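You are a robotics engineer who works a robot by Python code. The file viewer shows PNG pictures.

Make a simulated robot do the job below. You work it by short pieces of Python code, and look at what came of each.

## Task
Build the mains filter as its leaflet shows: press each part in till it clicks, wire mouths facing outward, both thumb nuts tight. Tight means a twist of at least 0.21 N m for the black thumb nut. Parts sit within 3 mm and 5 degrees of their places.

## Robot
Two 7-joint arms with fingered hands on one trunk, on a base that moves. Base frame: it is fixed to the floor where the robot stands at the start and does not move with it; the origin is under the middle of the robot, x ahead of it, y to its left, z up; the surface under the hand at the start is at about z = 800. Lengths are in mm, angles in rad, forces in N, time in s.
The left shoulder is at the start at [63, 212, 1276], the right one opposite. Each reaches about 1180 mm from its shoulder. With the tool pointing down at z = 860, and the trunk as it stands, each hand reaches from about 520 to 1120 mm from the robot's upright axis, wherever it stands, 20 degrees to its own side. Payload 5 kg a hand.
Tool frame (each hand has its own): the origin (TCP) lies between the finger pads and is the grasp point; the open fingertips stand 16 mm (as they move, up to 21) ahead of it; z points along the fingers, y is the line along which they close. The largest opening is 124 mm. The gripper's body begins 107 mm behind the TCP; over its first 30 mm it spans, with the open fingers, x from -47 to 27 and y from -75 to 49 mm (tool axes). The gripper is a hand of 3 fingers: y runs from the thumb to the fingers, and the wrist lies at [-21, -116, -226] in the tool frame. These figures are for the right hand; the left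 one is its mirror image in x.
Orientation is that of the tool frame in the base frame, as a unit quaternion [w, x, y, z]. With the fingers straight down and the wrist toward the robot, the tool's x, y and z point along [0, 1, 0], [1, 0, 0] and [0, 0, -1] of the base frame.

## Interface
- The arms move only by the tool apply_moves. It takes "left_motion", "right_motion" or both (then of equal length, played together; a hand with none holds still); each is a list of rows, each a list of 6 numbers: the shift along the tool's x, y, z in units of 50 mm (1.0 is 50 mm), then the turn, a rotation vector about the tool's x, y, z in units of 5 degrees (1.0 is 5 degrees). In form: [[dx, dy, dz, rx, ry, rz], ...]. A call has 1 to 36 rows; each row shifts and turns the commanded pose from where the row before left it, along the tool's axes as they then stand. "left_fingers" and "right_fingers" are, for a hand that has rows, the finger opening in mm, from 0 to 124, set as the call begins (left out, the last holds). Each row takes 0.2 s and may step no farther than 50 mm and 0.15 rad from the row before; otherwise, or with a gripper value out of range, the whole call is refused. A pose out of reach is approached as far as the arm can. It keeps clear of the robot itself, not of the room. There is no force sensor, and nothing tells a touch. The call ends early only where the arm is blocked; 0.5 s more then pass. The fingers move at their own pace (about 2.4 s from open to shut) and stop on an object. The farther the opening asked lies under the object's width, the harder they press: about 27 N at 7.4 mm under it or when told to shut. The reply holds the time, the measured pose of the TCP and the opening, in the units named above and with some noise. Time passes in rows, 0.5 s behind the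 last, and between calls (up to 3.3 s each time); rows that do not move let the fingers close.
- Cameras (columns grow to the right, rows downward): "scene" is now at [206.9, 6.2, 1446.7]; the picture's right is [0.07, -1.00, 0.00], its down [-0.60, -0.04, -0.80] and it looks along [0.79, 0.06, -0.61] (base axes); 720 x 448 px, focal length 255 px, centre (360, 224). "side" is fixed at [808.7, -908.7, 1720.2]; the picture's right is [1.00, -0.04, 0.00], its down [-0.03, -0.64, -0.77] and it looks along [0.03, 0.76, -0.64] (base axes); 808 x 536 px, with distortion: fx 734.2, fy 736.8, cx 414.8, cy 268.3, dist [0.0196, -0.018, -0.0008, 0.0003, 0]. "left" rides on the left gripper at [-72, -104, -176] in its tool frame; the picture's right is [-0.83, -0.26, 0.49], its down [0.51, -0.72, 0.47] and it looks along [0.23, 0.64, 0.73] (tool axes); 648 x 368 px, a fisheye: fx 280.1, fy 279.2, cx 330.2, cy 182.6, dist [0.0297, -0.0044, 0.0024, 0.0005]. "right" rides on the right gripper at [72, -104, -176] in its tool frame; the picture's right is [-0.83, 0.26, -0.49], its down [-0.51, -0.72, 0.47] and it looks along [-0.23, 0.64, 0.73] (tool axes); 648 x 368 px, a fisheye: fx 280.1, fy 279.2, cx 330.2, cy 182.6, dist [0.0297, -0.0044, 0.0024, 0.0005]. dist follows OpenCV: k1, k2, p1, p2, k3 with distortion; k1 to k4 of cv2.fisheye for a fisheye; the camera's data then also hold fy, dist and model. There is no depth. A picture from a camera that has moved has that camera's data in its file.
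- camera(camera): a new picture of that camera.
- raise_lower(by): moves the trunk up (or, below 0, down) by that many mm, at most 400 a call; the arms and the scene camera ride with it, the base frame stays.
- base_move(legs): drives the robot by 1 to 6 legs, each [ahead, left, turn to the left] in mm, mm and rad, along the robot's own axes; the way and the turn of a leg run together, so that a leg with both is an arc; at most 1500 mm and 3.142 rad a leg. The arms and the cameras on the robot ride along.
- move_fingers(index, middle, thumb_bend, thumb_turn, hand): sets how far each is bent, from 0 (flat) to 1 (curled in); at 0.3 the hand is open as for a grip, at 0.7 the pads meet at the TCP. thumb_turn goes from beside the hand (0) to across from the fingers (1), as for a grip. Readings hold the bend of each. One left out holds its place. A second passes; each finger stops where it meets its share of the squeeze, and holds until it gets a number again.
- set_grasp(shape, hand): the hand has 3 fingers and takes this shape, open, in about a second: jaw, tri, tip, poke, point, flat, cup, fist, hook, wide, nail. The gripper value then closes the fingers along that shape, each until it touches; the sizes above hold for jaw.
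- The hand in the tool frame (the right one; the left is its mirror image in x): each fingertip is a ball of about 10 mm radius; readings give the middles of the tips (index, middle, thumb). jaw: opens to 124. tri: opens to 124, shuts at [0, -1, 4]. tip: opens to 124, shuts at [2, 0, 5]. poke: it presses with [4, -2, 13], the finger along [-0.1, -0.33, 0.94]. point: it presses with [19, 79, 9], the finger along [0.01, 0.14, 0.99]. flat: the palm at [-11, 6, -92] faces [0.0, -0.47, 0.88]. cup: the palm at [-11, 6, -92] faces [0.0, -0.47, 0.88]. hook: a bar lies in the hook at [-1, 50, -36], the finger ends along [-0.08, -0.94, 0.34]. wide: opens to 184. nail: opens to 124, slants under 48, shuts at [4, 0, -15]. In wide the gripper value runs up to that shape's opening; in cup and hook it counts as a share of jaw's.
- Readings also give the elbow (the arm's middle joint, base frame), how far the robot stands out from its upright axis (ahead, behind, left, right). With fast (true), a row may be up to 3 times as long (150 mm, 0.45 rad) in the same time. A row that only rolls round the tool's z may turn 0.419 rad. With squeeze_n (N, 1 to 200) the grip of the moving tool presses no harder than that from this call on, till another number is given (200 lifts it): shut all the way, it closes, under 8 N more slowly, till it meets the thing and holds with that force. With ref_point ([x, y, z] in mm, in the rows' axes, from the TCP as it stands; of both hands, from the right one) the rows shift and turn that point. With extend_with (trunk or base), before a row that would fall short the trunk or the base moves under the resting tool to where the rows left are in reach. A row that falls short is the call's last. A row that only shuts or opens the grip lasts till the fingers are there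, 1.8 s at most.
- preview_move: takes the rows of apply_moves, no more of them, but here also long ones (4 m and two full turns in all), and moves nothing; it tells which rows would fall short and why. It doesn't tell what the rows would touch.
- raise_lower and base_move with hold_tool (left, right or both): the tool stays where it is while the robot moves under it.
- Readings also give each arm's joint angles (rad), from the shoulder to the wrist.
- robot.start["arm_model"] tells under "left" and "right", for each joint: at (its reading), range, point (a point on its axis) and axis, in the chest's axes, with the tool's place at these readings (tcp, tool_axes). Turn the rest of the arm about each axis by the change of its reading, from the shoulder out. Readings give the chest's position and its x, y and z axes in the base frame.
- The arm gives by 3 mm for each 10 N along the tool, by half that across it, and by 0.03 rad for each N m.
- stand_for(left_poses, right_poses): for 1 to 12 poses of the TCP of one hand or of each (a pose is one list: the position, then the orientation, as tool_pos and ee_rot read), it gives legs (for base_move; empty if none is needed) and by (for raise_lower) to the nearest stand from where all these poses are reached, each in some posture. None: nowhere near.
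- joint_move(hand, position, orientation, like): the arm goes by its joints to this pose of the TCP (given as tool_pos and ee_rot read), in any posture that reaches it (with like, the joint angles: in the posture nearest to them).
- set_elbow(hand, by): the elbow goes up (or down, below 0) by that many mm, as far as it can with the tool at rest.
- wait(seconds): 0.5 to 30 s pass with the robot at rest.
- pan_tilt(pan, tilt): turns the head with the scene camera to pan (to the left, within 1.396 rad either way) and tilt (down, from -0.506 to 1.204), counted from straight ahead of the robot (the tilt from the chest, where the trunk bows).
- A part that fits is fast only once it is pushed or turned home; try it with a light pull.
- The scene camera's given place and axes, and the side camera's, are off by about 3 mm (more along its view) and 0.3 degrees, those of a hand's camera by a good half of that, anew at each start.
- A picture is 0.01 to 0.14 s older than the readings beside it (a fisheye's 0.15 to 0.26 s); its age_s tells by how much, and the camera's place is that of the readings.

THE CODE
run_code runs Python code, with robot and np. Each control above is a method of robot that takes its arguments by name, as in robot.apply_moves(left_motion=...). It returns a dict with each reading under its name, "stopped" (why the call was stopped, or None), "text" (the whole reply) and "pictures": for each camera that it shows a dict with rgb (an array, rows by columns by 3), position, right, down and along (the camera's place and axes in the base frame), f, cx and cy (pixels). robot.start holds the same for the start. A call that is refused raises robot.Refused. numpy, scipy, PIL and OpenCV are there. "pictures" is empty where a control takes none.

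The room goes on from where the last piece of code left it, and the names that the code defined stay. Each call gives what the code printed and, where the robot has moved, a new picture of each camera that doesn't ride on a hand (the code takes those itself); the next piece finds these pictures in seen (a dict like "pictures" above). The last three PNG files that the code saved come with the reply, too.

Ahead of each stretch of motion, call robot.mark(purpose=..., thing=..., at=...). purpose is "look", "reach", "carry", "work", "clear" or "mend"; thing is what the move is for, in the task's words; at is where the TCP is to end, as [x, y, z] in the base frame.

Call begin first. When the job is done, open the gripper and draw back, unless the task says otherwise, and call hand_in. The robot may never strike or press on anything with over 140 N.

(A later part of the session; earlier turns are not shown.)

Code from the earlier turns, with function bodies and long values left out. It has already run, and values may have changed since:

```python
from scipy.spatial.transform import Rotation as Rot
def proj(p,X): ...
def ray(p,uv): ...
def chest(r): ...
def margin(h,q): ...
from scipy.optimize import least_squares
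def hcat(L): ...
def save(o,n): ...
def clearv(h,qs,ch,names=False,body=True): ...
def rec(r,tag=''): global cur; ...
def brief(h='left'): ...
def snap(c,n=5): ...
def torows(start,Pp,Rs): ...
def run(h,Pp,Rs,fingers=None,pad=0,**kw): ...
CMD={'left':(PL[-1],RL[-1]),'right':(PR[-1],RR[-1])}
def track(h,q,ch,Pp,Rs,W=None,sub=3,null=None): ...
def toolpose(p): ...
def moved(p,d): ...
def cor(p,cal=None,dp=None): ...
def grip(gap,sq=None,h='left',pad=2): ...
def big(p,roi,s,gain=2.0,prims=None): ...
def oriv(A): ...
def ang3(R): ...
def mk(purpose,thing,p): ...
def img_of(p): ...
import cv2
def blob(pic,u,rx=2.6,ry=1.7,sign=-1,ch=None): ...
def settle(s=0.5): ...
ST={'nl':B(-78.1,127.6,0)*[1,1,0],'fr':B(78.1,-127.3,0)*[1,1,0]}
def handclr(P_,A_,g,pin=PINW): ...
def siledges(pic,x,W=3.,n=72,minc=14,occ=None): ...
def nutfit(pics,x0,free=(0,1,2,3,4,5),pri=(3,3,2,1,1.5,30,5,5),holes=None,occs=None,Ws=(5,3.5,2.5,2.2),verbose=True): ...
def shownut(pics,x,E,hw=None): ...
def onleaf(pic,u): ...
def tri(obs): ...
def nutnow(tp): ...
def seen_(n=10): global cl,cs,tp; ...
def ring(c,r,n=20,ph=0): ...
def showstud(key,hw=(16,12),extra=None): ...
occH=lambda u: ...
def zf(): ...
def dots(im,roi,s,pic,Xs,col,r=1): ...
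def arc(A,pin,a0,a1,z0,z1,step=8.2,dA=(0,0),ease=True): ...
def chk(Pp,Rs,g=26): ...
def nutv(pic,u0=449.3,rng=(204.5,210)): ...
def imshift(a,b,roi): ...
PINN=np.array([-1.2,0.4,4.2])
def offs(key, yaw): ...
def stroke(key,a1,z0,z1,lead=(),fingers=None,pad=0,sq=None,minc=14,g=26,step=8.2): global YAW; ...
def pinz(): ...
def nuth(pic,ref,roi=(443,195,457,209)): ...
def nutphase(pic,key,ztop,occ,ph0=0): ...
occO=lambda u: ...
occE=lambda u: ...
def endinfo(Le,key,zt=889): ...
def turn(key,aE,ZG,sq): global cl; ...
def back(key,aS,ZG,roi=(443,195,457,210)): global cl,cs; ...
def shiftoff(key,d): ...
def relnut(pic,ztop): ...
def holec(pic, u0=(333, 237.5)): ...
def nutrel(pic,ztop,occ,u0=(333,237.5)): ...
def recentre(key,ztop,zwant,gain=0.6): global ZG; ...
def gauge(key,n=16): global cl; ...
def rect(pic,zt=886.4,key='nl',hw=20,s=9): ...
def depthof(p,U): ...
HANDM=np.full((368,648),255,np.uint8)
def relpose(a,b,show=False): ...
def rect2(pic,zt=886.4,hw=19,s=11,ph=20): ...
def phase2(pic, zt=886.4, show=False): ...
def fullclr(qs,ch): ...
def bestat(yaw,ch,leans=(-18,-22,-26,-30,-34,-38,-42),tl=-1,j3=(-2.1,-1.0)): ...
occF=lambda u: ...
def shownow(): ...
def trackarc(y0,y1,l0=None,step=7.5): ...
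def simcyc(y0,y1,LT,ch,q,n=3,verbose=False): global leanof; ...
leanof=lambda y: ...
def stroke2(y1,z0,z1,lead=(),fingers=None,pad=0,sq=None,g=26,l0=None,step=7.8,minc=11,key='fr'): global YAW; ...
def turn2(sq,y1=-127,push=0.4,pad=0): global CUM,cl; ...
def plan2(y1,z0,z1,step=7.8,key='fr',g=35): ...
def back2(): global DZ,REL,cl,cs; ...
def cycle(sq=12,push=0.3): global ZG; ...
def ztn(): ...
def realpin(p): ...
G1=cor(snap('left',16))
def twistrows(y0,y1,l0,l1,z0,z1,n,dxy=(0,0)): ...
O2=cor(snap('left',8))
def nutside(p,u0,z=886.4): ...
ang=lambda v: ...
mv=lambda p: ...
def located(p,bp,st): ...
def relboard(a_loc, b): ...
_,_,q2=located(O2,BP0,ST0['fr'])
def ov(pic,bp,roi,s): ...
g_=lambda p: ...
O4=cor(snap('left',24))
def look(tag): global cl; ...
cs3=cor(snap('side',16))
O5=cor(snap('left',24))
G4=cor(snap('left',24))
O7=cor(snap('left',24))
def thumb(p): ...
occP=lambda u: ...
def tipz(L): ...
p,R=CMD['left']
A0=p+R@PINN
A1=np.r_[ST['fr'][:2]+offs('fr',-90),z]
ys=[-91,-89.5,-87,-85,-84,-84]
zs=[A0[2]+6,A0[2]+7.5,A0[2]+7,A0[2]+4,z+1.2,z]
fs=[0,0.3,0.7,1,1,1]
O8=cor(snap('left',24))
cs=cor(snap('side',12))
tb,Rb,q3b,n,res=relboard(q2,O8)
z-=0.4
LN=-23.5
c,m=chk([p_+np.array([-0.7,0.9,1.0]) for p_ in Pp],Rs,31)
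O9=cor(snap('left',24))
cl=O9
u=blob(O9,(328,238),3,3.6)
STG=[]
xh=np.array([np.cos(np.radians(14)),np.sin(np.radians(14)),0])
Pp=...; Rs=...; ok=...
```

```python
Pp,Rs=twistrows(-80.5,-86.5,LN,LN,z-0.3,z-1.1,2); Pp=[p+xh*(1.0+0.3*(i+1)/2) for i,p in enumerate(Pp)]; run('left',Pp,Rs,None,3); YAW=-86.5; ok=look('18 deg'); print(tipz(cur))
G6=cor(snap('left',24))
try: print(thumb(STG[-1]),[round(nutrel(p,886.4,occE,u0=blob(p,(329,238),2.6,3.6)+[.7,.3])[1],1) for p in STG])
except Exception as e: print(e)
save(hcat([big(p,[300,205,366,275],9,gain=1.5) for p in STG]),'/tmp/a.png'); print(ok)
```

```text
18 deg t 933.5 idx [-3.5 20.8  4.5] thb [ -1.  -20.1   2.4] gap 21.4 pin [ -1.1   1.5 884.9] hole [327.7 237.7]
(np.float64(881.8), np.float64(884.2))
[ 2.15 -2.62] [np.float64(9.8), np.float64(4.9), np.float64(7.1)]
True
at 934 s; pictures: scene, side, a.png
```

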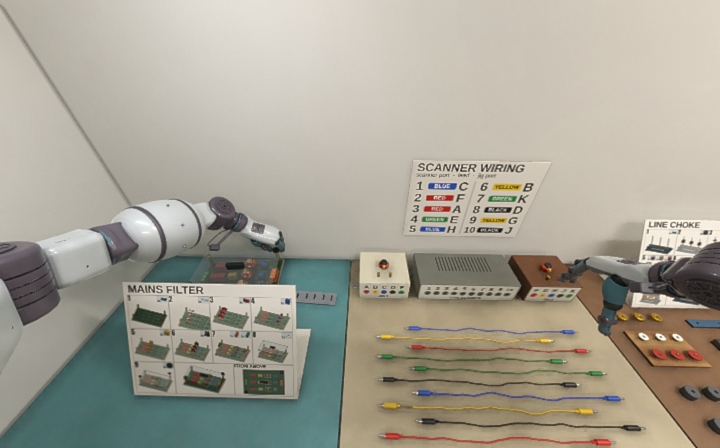

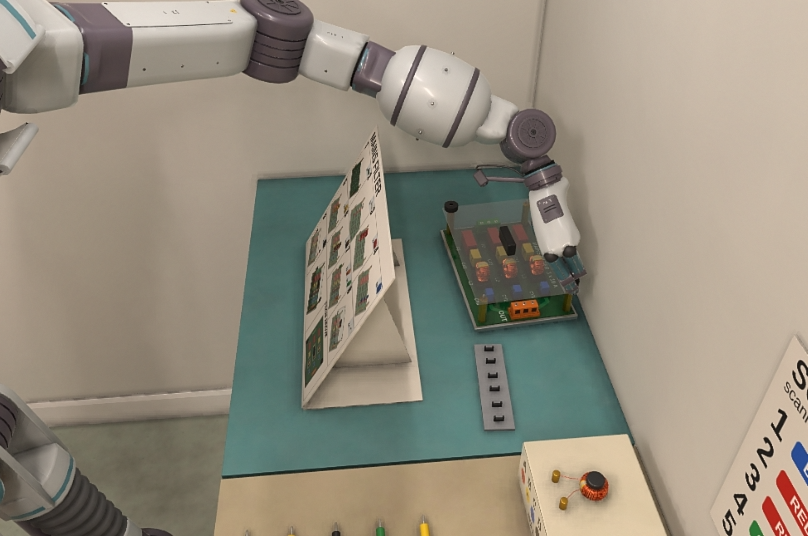

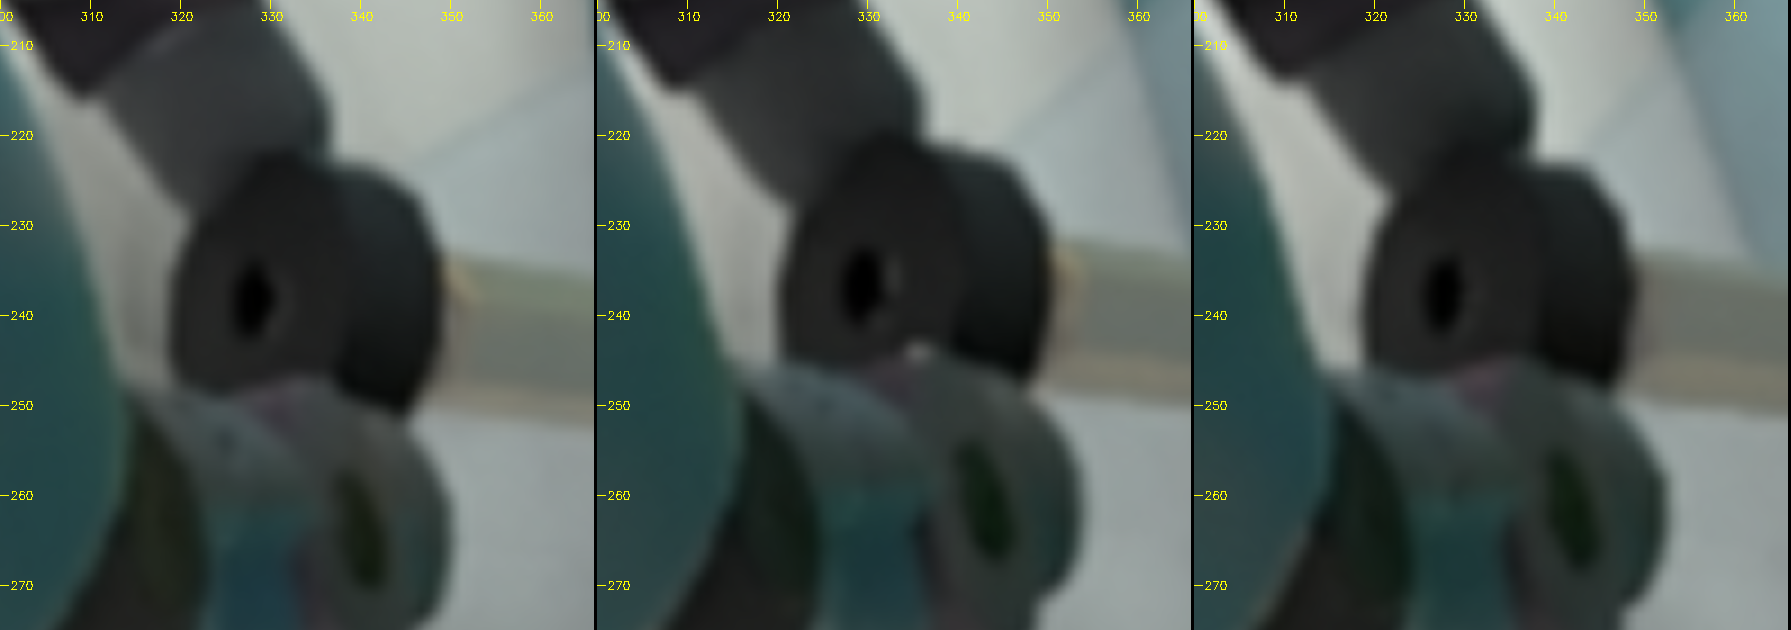

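```python
grip(31,pad=2); O10=cor(snap('left',24)); cl=O10; brief()
print(relpose(O10,G6)); print(np.array(cur['left_fingertips']),tipz(cur))
u=blob(O10,(329,237),2.6,3.6); print(u,nutrel(O10,886.4,occO,u0=u)[:2],phase2(O10,886.4))
def wind(a,b,dyaw):
    d,w,n,res,dt=relpose(a,b); return d.round(2),(w-[0,0,dyaw]).round(2),n,round(res,2)
print('12deg vs open end',wind(O10,STG[1],6.0)); print('12deg vs shut',wind(STG[0],STG[1],-12.0)); print('open end vs open start',wind(O9,O10,-18.0))
save(hcat([big(O8,[306,212,362,265],14,gain=1.7),big(O10,[306,212,362,265],14,gain=1.7)]),'/tmp/a.png')
```

```text
t 935.0 stop None | left [1125.9, 37.2, 887.7] gap 33.8 q [ 1.37  0.88 -1.55  1.11  2.23 -0.79 -1.84] E [634.1, 218.0, 1249.0] clr 23 pip/Bwall chest [306.0, -340.6, 1373.5]
(array([-1.45,  0.79,  0.55]), array([-0.06, -0.07,  0.35]), np.int64(255), np.float64(0.15613462519306154), array([-1.06, -0.86, -1.09]))
[[ -3.   25.5   5.2]
 [ 11.6  -2.1 -70.7]
 [ -0.6 -24.8   3.2]] (np.float64(882.1), np.float64(884.2))
[328.31 237.59] (array([  0.53,  -0.4 , 882.62]), np.float64(7.4957190209774485)) (np.float64(8.9), np.float64(0.14), np.float64(0.21))
12deg vs open end (array([-0.76, -0.48,  1.04]), array([ 0.02, -0.1 ,  0.87]), np.int64(182), np.float64(0.85))
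12deg vs shut (array([0.82, 1.49, 0.33]), array([ 0.76, -0.26,  0.8 ]), np.int64(128), np.float64(0.98))
open end vs open start (array([ 0.97,  0.19, -3.03]), array([ 0.39, -0.64, -0.03]), np.int64(80), np.float64(1.36))
at 935 s; pictures: scene, side, a.png
```

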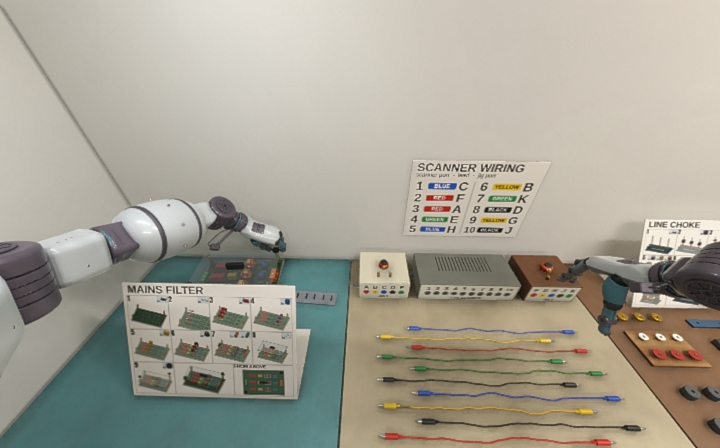

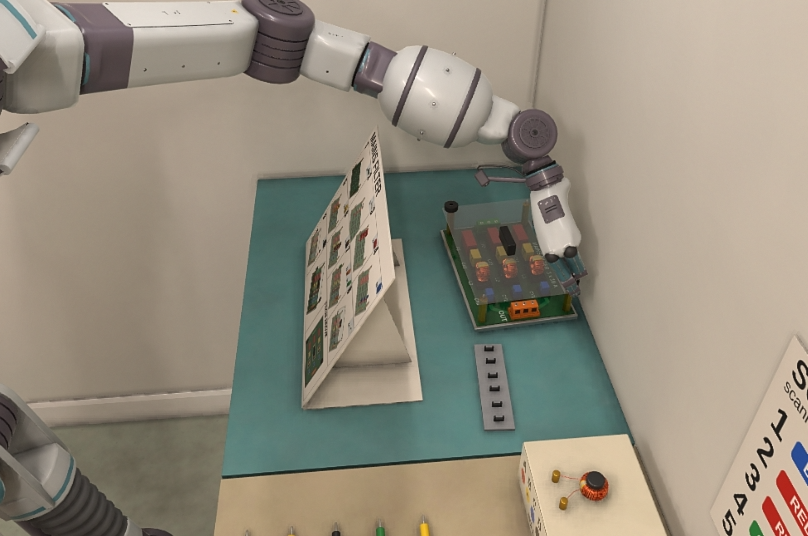

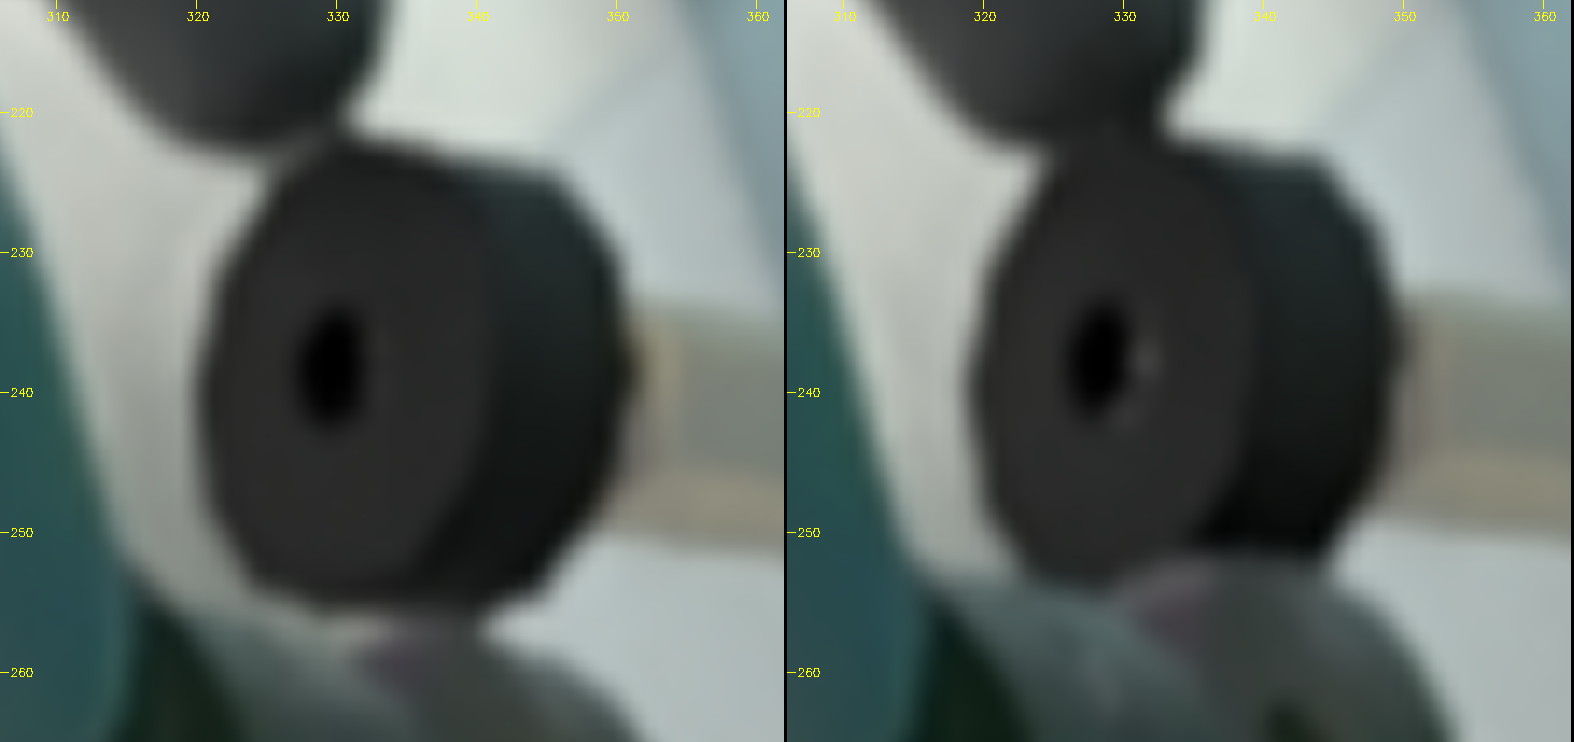

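```python
settle(0.5); O11=cor(snap('left',24)); cl=O11
print('settled spring-back',relpose(O11,G6)[:2], 'O10->O11',relpose(O10,O11)[:2])
for nme,p in(('O9',O9),('shut',STG[0]),('12',STG[1]),('G6',G6),('O10',O10),('O11',O11),('O4',O4),('O5',O5),('G4',G4),('G1',G1)): print(nme,p['raw'].get('age_s'),end=' | ')
def relfree(a,b):
    a=cor(a['raw'],dp=np.zeros(6)); b=cor(b['raw'],dp=np.zeros(6)); g=lambda p:np.clip(img_of(p).astype(np.float32)@np.float32([.3,.59,.11]),0,255)
    def nrm(x): x=np.log(x+12); x=x-cv2.GaussianBlur(x,(0,0),6); return np.clip(128+x*200,0,255).astype(np.uint8)
    A,Bm=nrm(g(a)),nrm(g(b)); U=cv2.goodFeaturesToTrack(A,500,0.02,5,mask=HANDM).reshape(-1,2); t,D=depthof(a,U.astype(float)); X=a['position']+D*t[:,None]
    V=proj(b,X).astype(np.float32); keep=[]; out=[]
    # track with the patch warped by the predicted local affine map
    for u,x,tt,v in zip(U,X,t,V):
        du=np.array([[3,0],[0,3]],float)+u; D2=ray(a,du); D2/=np.linalg.norm(D2,axis=1)[:,None]; J=((proj(b,a['position']+D2*tt)-v)/3).T
        if not(8<v[0]<640 and 8<v[1]<360) or HANDM[int(v[1]),int(v[0])]==0 or not np.isfinite(J).all(): continue
        M=np.c_[J,v-J@np.array([14.,14.])].astype(np.float32); Wb=cv2.warpAffine(Bm,M,(29,29),flags=cv2.INTER_CUBIC|cv2.WARP_INVERSE_MAP); Ta=cv2.getRectSubPix(A,(13,13),(float(u[0]),float(u[1])))
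        r=cv2.matchTemplate(Wb,Ta,cv2.TM_CCOEFF_NORMED); iy,ix=np.unravel_index(r.argmax(),r.shape)
        if r.max()<0.88 or min(iy,ix)==0 or max(iy,ix)==16: continue
        w=np.float32([[1,0,ix],[0,1,iy]])
        try: cv2.findTransformECC(Ta.astype(np.float32),Wb.astype(np.float32),w,cv2.MOTION_TRANSLATION,(3,30,1e-4),None,1)
        except Exception: continue
        keep.append((u,tt)); out.append(v+J@(w[:,2]-8))
    U=np.array([k[0] for k in keep],float); t=np.array([k[1] for k in keep]); V=np.array(out); D=ray(a,U); D/=np.linalg.norm(D,axis=1)[:,None]
    def res(d):
        bb=moved(b,d); P0=proj(bb,a['position']+D*t[:,None]); P1=proj(bb,a['position']+D*(t*1.05)[:,None]); e=P1-P0; n=np.linalg.norm(e,axis=1)+1e-6; e/=n[:,None]; r=V-P0
        return np.r_[r[:,0]*e[:,1]-r[:,1]*e[:,0],(r*e).sum(1)/np.sqrt(1+(n*2/0.15)**2)]
    s=least_squares(lambda d:np.r_[res(d),d[:3]*0.1],np.zeros(6),loss='cauchy',f_scale=0.15,x_scale=[1,1,1,.1,.1,.1])
    ta,Ra=toolpose(a); tb,Rb=toolpose(b); Q=Rot.from_rotvec(np.radians(s.x[3:])).as_matrix(); tb=b['position']+s.x[:3]+Q@(tb-b['position']); Rb=Q@Rb
    return (tb-ta).round(2),Rot.from_matrix(Rb@Ra.T).as_rotvec(degrees=True).round(2),len(U),round(np.median(np.abs(s.fun[:len(U)])),3)
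print()
print('O11->G6',relfree(O11,G6)); print('O11->12deg (cmd +6)',relfree(O11,STG[1])); print('shut->12deg (cmd -12)',relfree(STG[0],STG[1])); print('shut->O11 (cmd -18)',relfree(STG[0],O11)); print('O8->O11 (cmd -2.5)',relfree(O8,O11))
```

```text
settled spring-back (array([-1.35,  0.59,  0.44]), array([-0.04, -0.03,  0.34])) O10->O11 (array([-0.1 ,  0.21,  0.14]), array([-0.02, -0.04,  0.  ]))
O9 0.241 | shut 0.223 | 12 0.222 | G6 0.238 | O10 0.237 | O11 0.247 | O4 0.221 | O5 0.236 | G4 0.249 | G1 0.229 | 
O11->G6 (array([-1.47,  0.64,  0.59]), array([-0.03, -0.1 ,  0.37]), 190, np.float64(0.053))
O11->12deg (cmd +6) (array([0.18, 0.26, 0.85]), array([0.03, 0.22, 6.71]), 118, np.float64(0.085))
shut->12deg (cmd -12) (array([0.97, 2.46, 1.19]), array([  0.71,  -0.19, -11.26]), 118, np.float64(0.097))
shut->O11 (cmd -18) (array([0.77, 1.87, 0.26]), array([  0.65,  -0.34, -18.01]), 99, np.float64(0.122))
O8->O11 (cmd -2.5) (array([-0.56,  1.38, -0.96]), array([ 0.08, -1.5 , -2.5 ]), 193, np.float64(0.059))
at 936 s; pictures: scene, side
```

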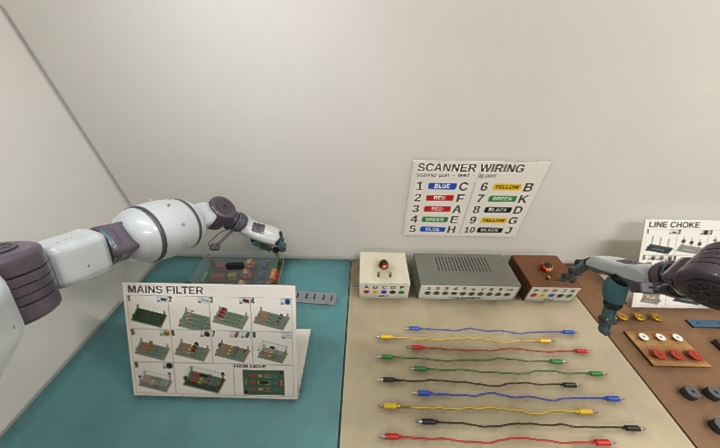

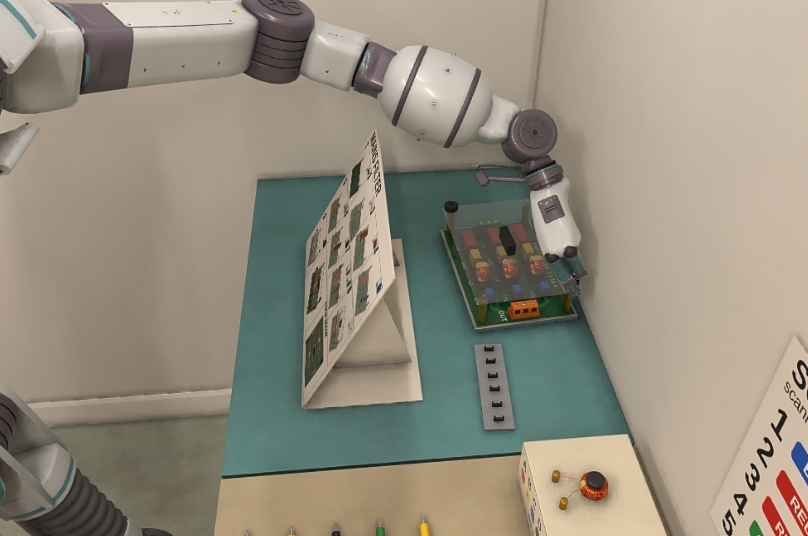

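```python
p,R=CMD['left']; t=np.linspace(0,1,10)[1:]; s_=t*t*(3-2*t)
P0=p; P1=p+np.array([-14,0,55.]); P2=np.array([1080,20,1020.]); P3=np.array([1010,0,1060.])
bez=lambda s:(1-s)**3*P0+3*(1-s)**2*s*P1+3*(1-s)*s*s*P2+s**3*P3
Pp=[bez(s) for s in s_]; A_=np.c_[-86.5+6.5*s_,np.full(9,-1.),-23.5+3.5*s_]; Rs=list(oriv(A_))
ch=chest(cur); qs=track('left',cur['left_joint angles'],ch,np.array(Pp),np.array(Rs)); c,nm=clearv('left',qs,ch,True); mg=margin('left',qs)
for i,(a,q,cc,n,m) in enumerate(zip(Pp,qs,c,nm,mg)):
    g_=min(110,31+52*(0.2*(i+1)+0.3)); print(a.round(0),q.round(2),'%.0f'%cc,n,'%.2f'%m,'fingers %.0f'%handclr(a[None],A_[i:i+1],g_)[0][0])
rows=torows(CMD['left'],Pp,Rs); print(np.abs(np.array(rows)).max(0))
print(robot.preview_move(left_motion=rows)['text'][:500])
```

```text
[1125.   36.  890.] [ 1.37  0.88 -1.55  1.12  2.23 -0.79 -1.82] 22 pip/Bwall 0.63 fingers 22
[1120.   35.  906.] [ 1.4   0.9  -1.57  1.16  2.21 -0.79 -1.77] 26 pip/Bwall 0.65 fingers 26
[1111.   33.  931.] [ 1.44  0.94 -1.59  1.23  2.18 -0.78 -1.69] 34 pip/Bwall 0.68 fingers 34
[1098.   28.  962.] [ 1.49  0.99 -1.61  1.32  2.14 -0.77 -1.59] 47 pip/Bwall 0.72 fingers 47
[1079.   22.  994.] [ 1.55  1.04 -1.64  1.43  2.1  -0.77 -1.48] 65 pip/Bwall 0.76 fingers 64
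[1057.   14. 1022.] [ 1.6   1.09 -1.66  1.53  2.05 -0.76 -1.37] 86 pip/Bwall 0.81 fingers 85
[1035.    7. 1043.] [ 1.64  1.13 -1.68  1.62  2.   -0.76 -1.28] 108 pip/Bwall 0.86 fingers 107
[1017.    2. 1056.] [ 1.67  1.16 -1.69  1.68  1.97 -0.76 -1.22] 114 upper/body 0.83 fingers 124
[1010.    0. 1060.] [ 1.68  1.17 -1.69  1.71  1.96 -0.76 -1.19] 114 upper/body 0.80 fingers 131
[0.28 0.1  0.73 0.08 0.11 0.2 ]
every row is in reach
left fingertips at the last pose, as now bent (base frame): [[1011.0, -23.0, 1054.0], [994.0, 3.0, 1130.0], [1004.0, 27.0, 1056.0]]
at 936 s; pictures: scene, side
```

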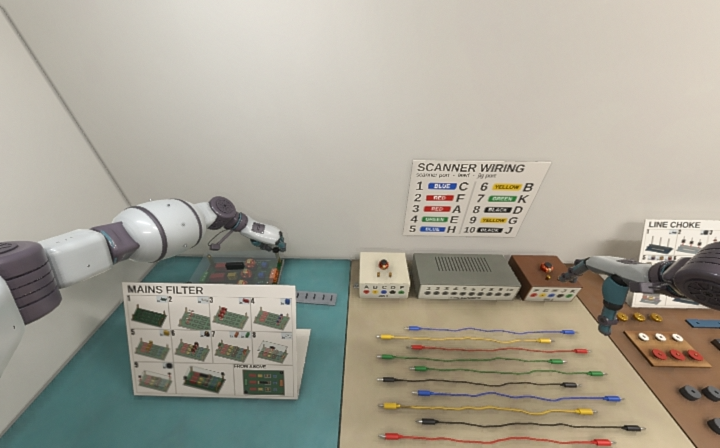

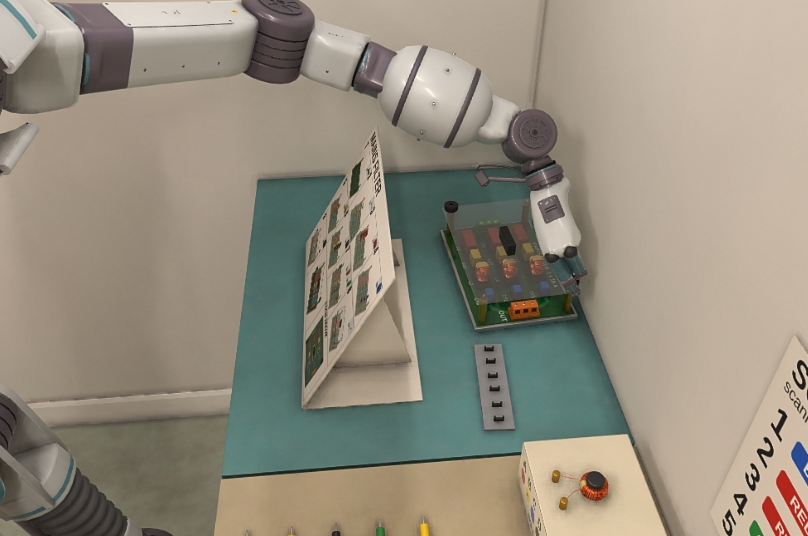

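```python
mk('clear','thumb nut',P3)
run('left',Pp,Rs,110,1); YAW=-80; brief()
cl=cor(snap('left',16)); cs=cor(snap('side',20))
save(big(cs,[425,180,605,345],9,gain=1.25),'/tmp/a.png')
save(big(cl,[0,0,648,368],2.8,gain=1.1),'/tmp/b.png')
print(imshift(cs3,cs,(495,296,545,322)))
```

```text
t 937.7 stop None | left [1007.0, 2.6, 1059.8] gap 108.4 q [ 1.67  1.18 -1.68  1.72  1.95 -0.77 -1.2 ] E [537.1, 301.5, 1351.0] clr 114 upper/body chest [306.4, -340.4, 1373.7]
[-0.    0.04]
at 938 s; pictures: scene, side, a.png, b.png
```

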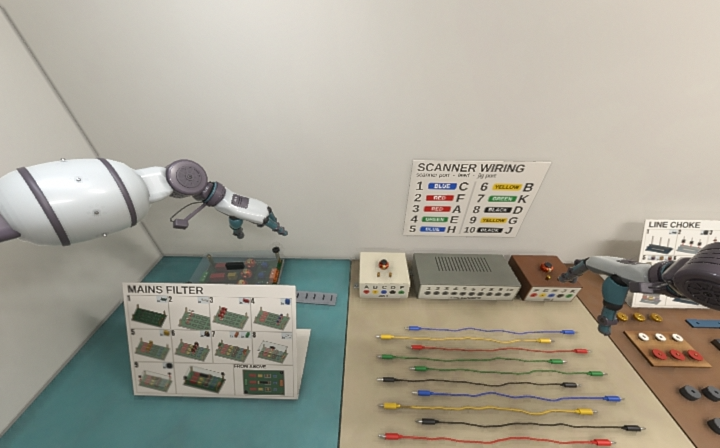

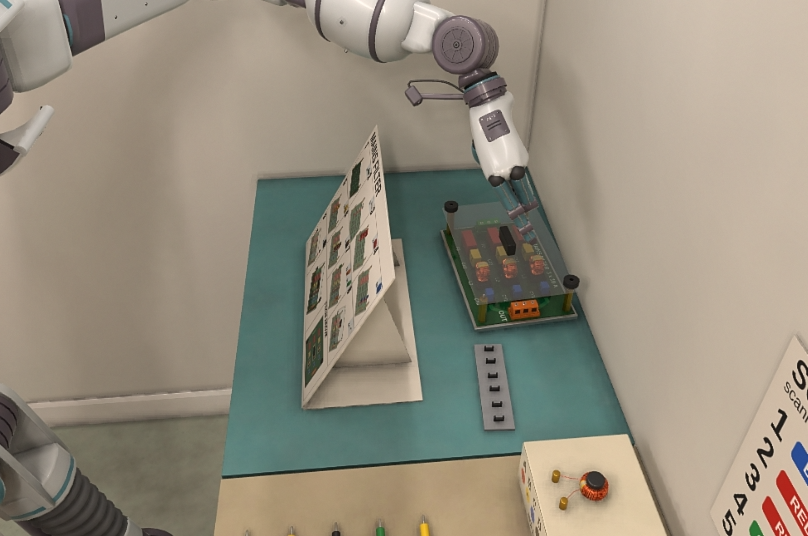

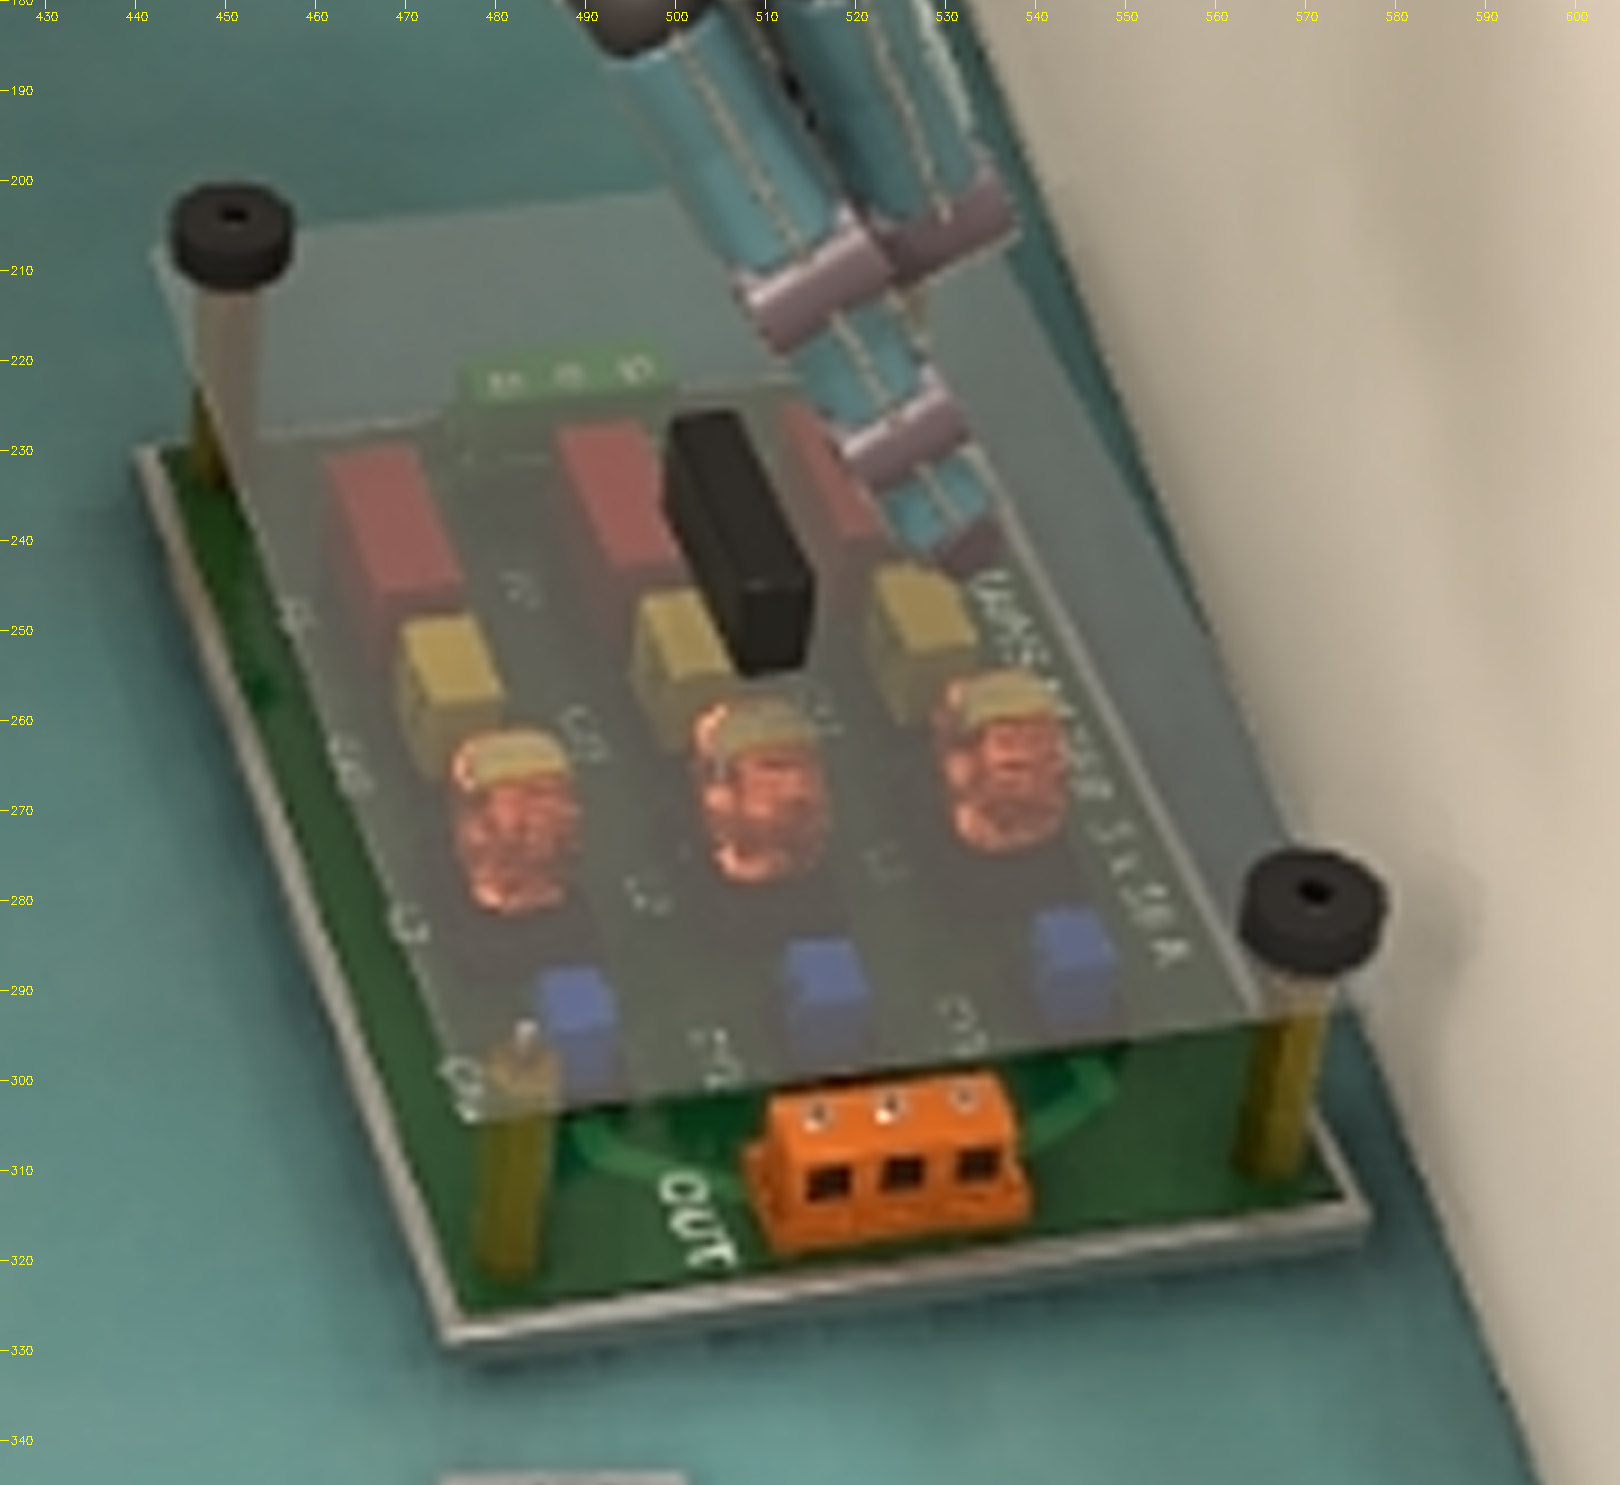

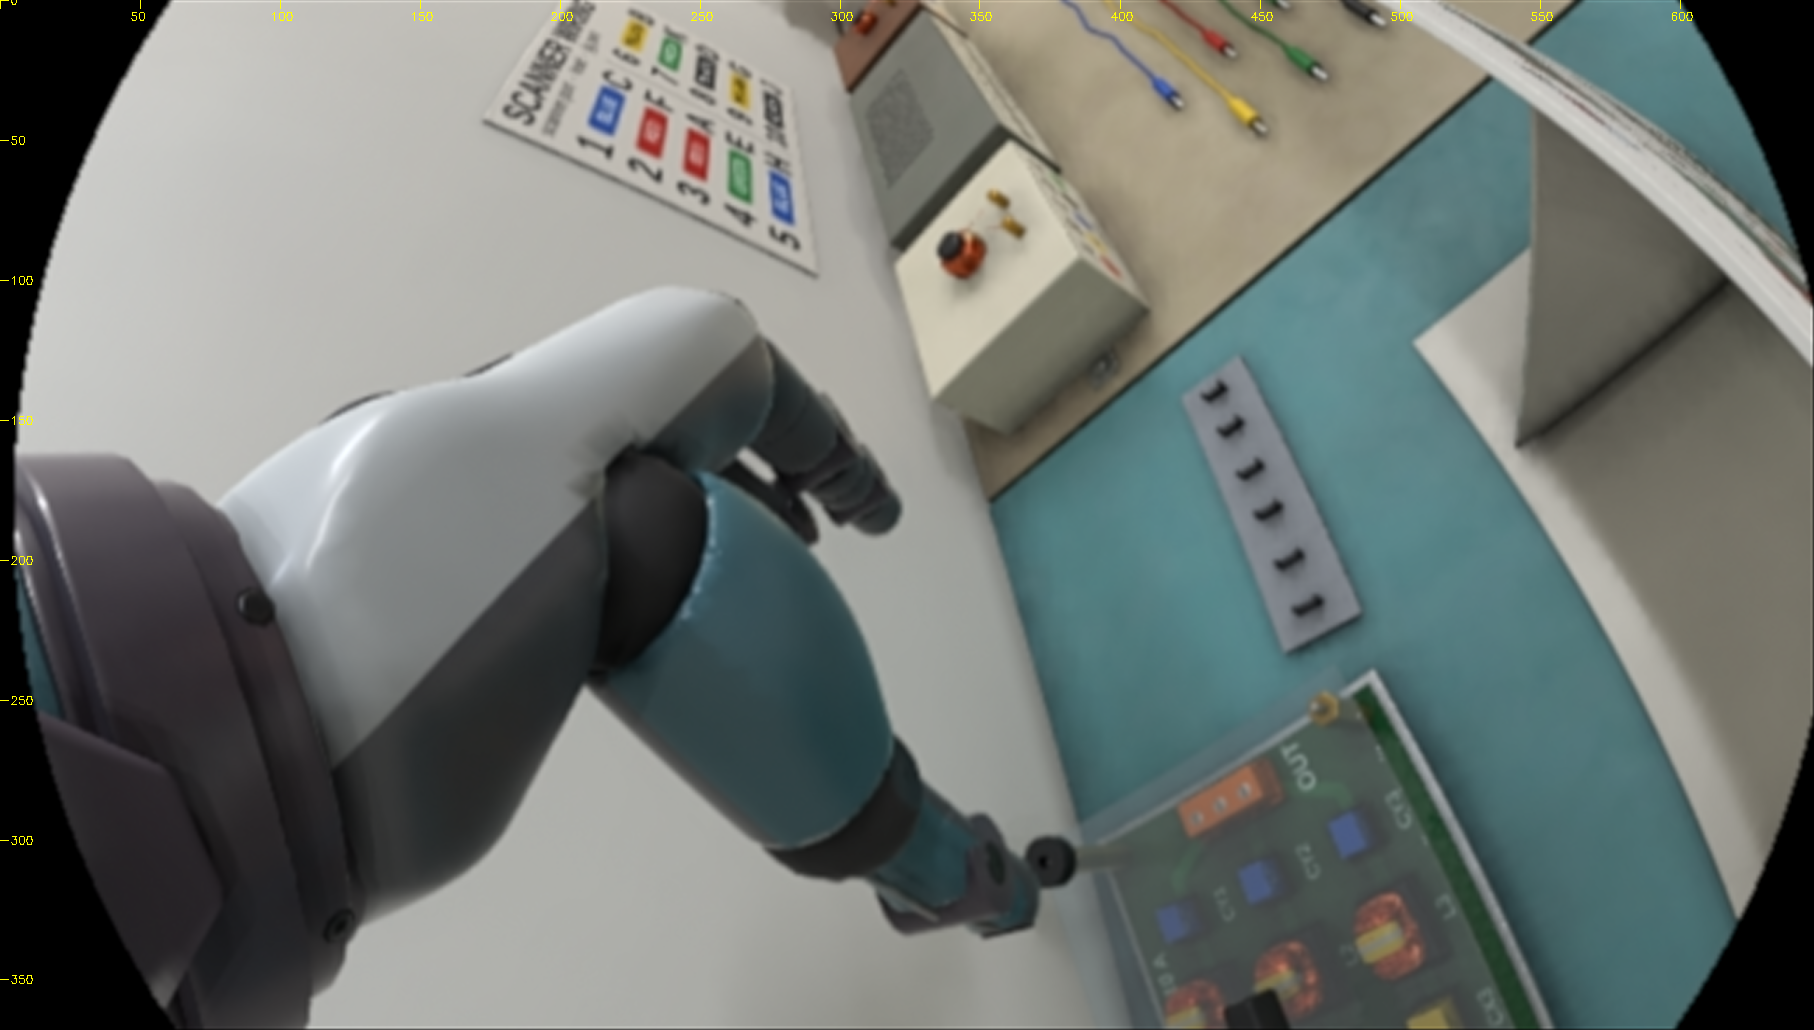

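```python
sc=snap('scene',24)
save(hcat([big(sc,[120,280,305,402],6,gain=1.1),big(sc,[185,238,300,290],6,gain=1.2)]),'/tmp/a.png')
print(nutside(cs,(451,204)).round(1),nutside(cs,(571,279)).round(1),ST)
```

```text
[935.5 268.9 886.4] [1125.5   36.   886.4] {'nl': array([934.43, 266.84,   0.  ]), 'fr': array([1124.65,   36.04,    0.  ])}
at 938 s; pictures: a.png
```

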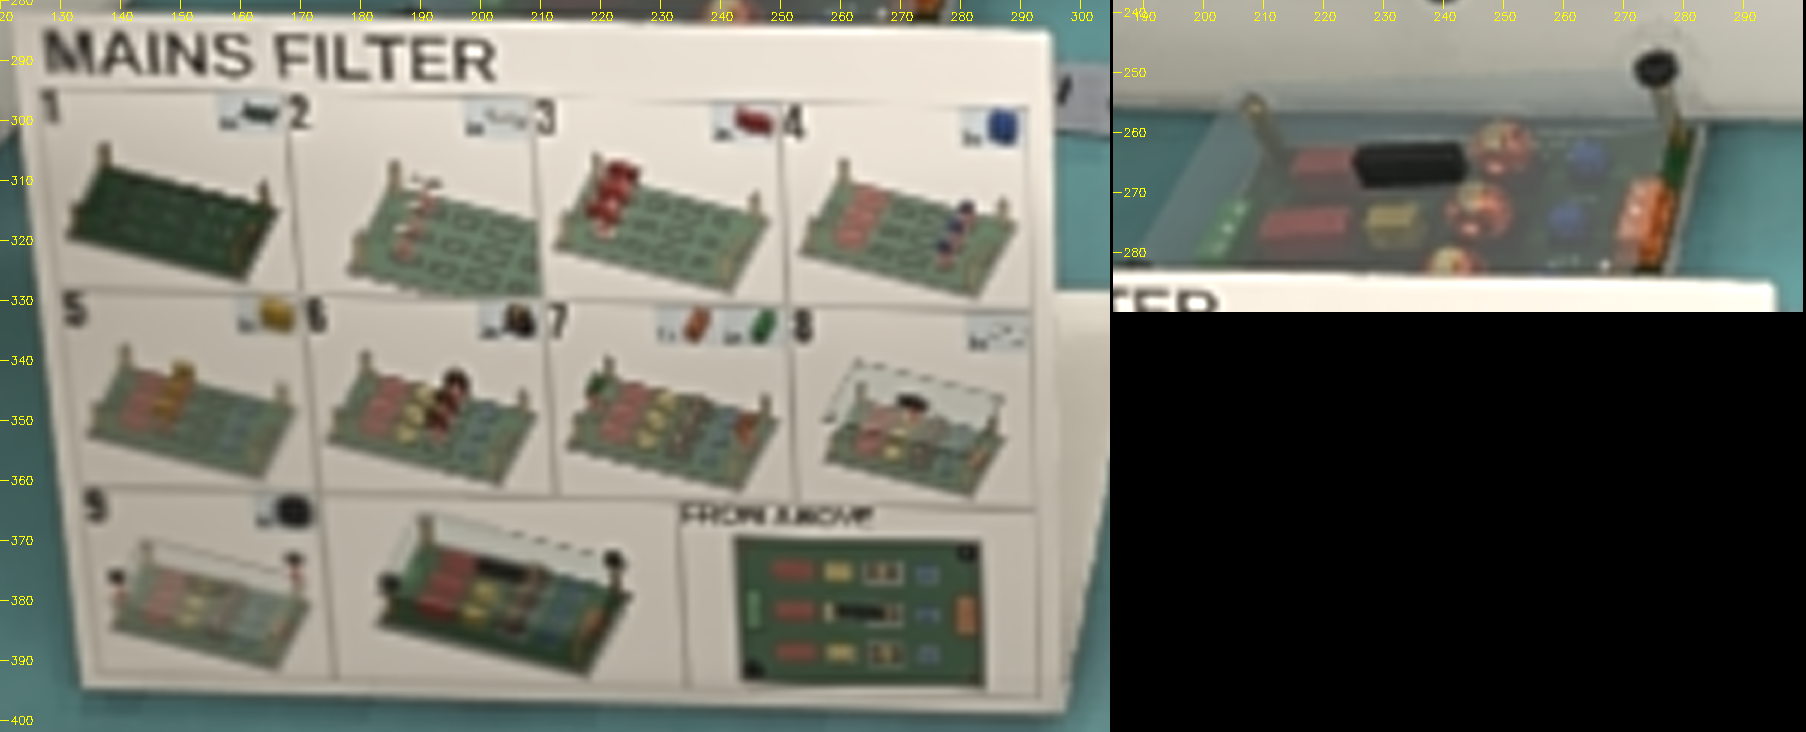

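Request:
hand_in()

```text
Handed in.
```

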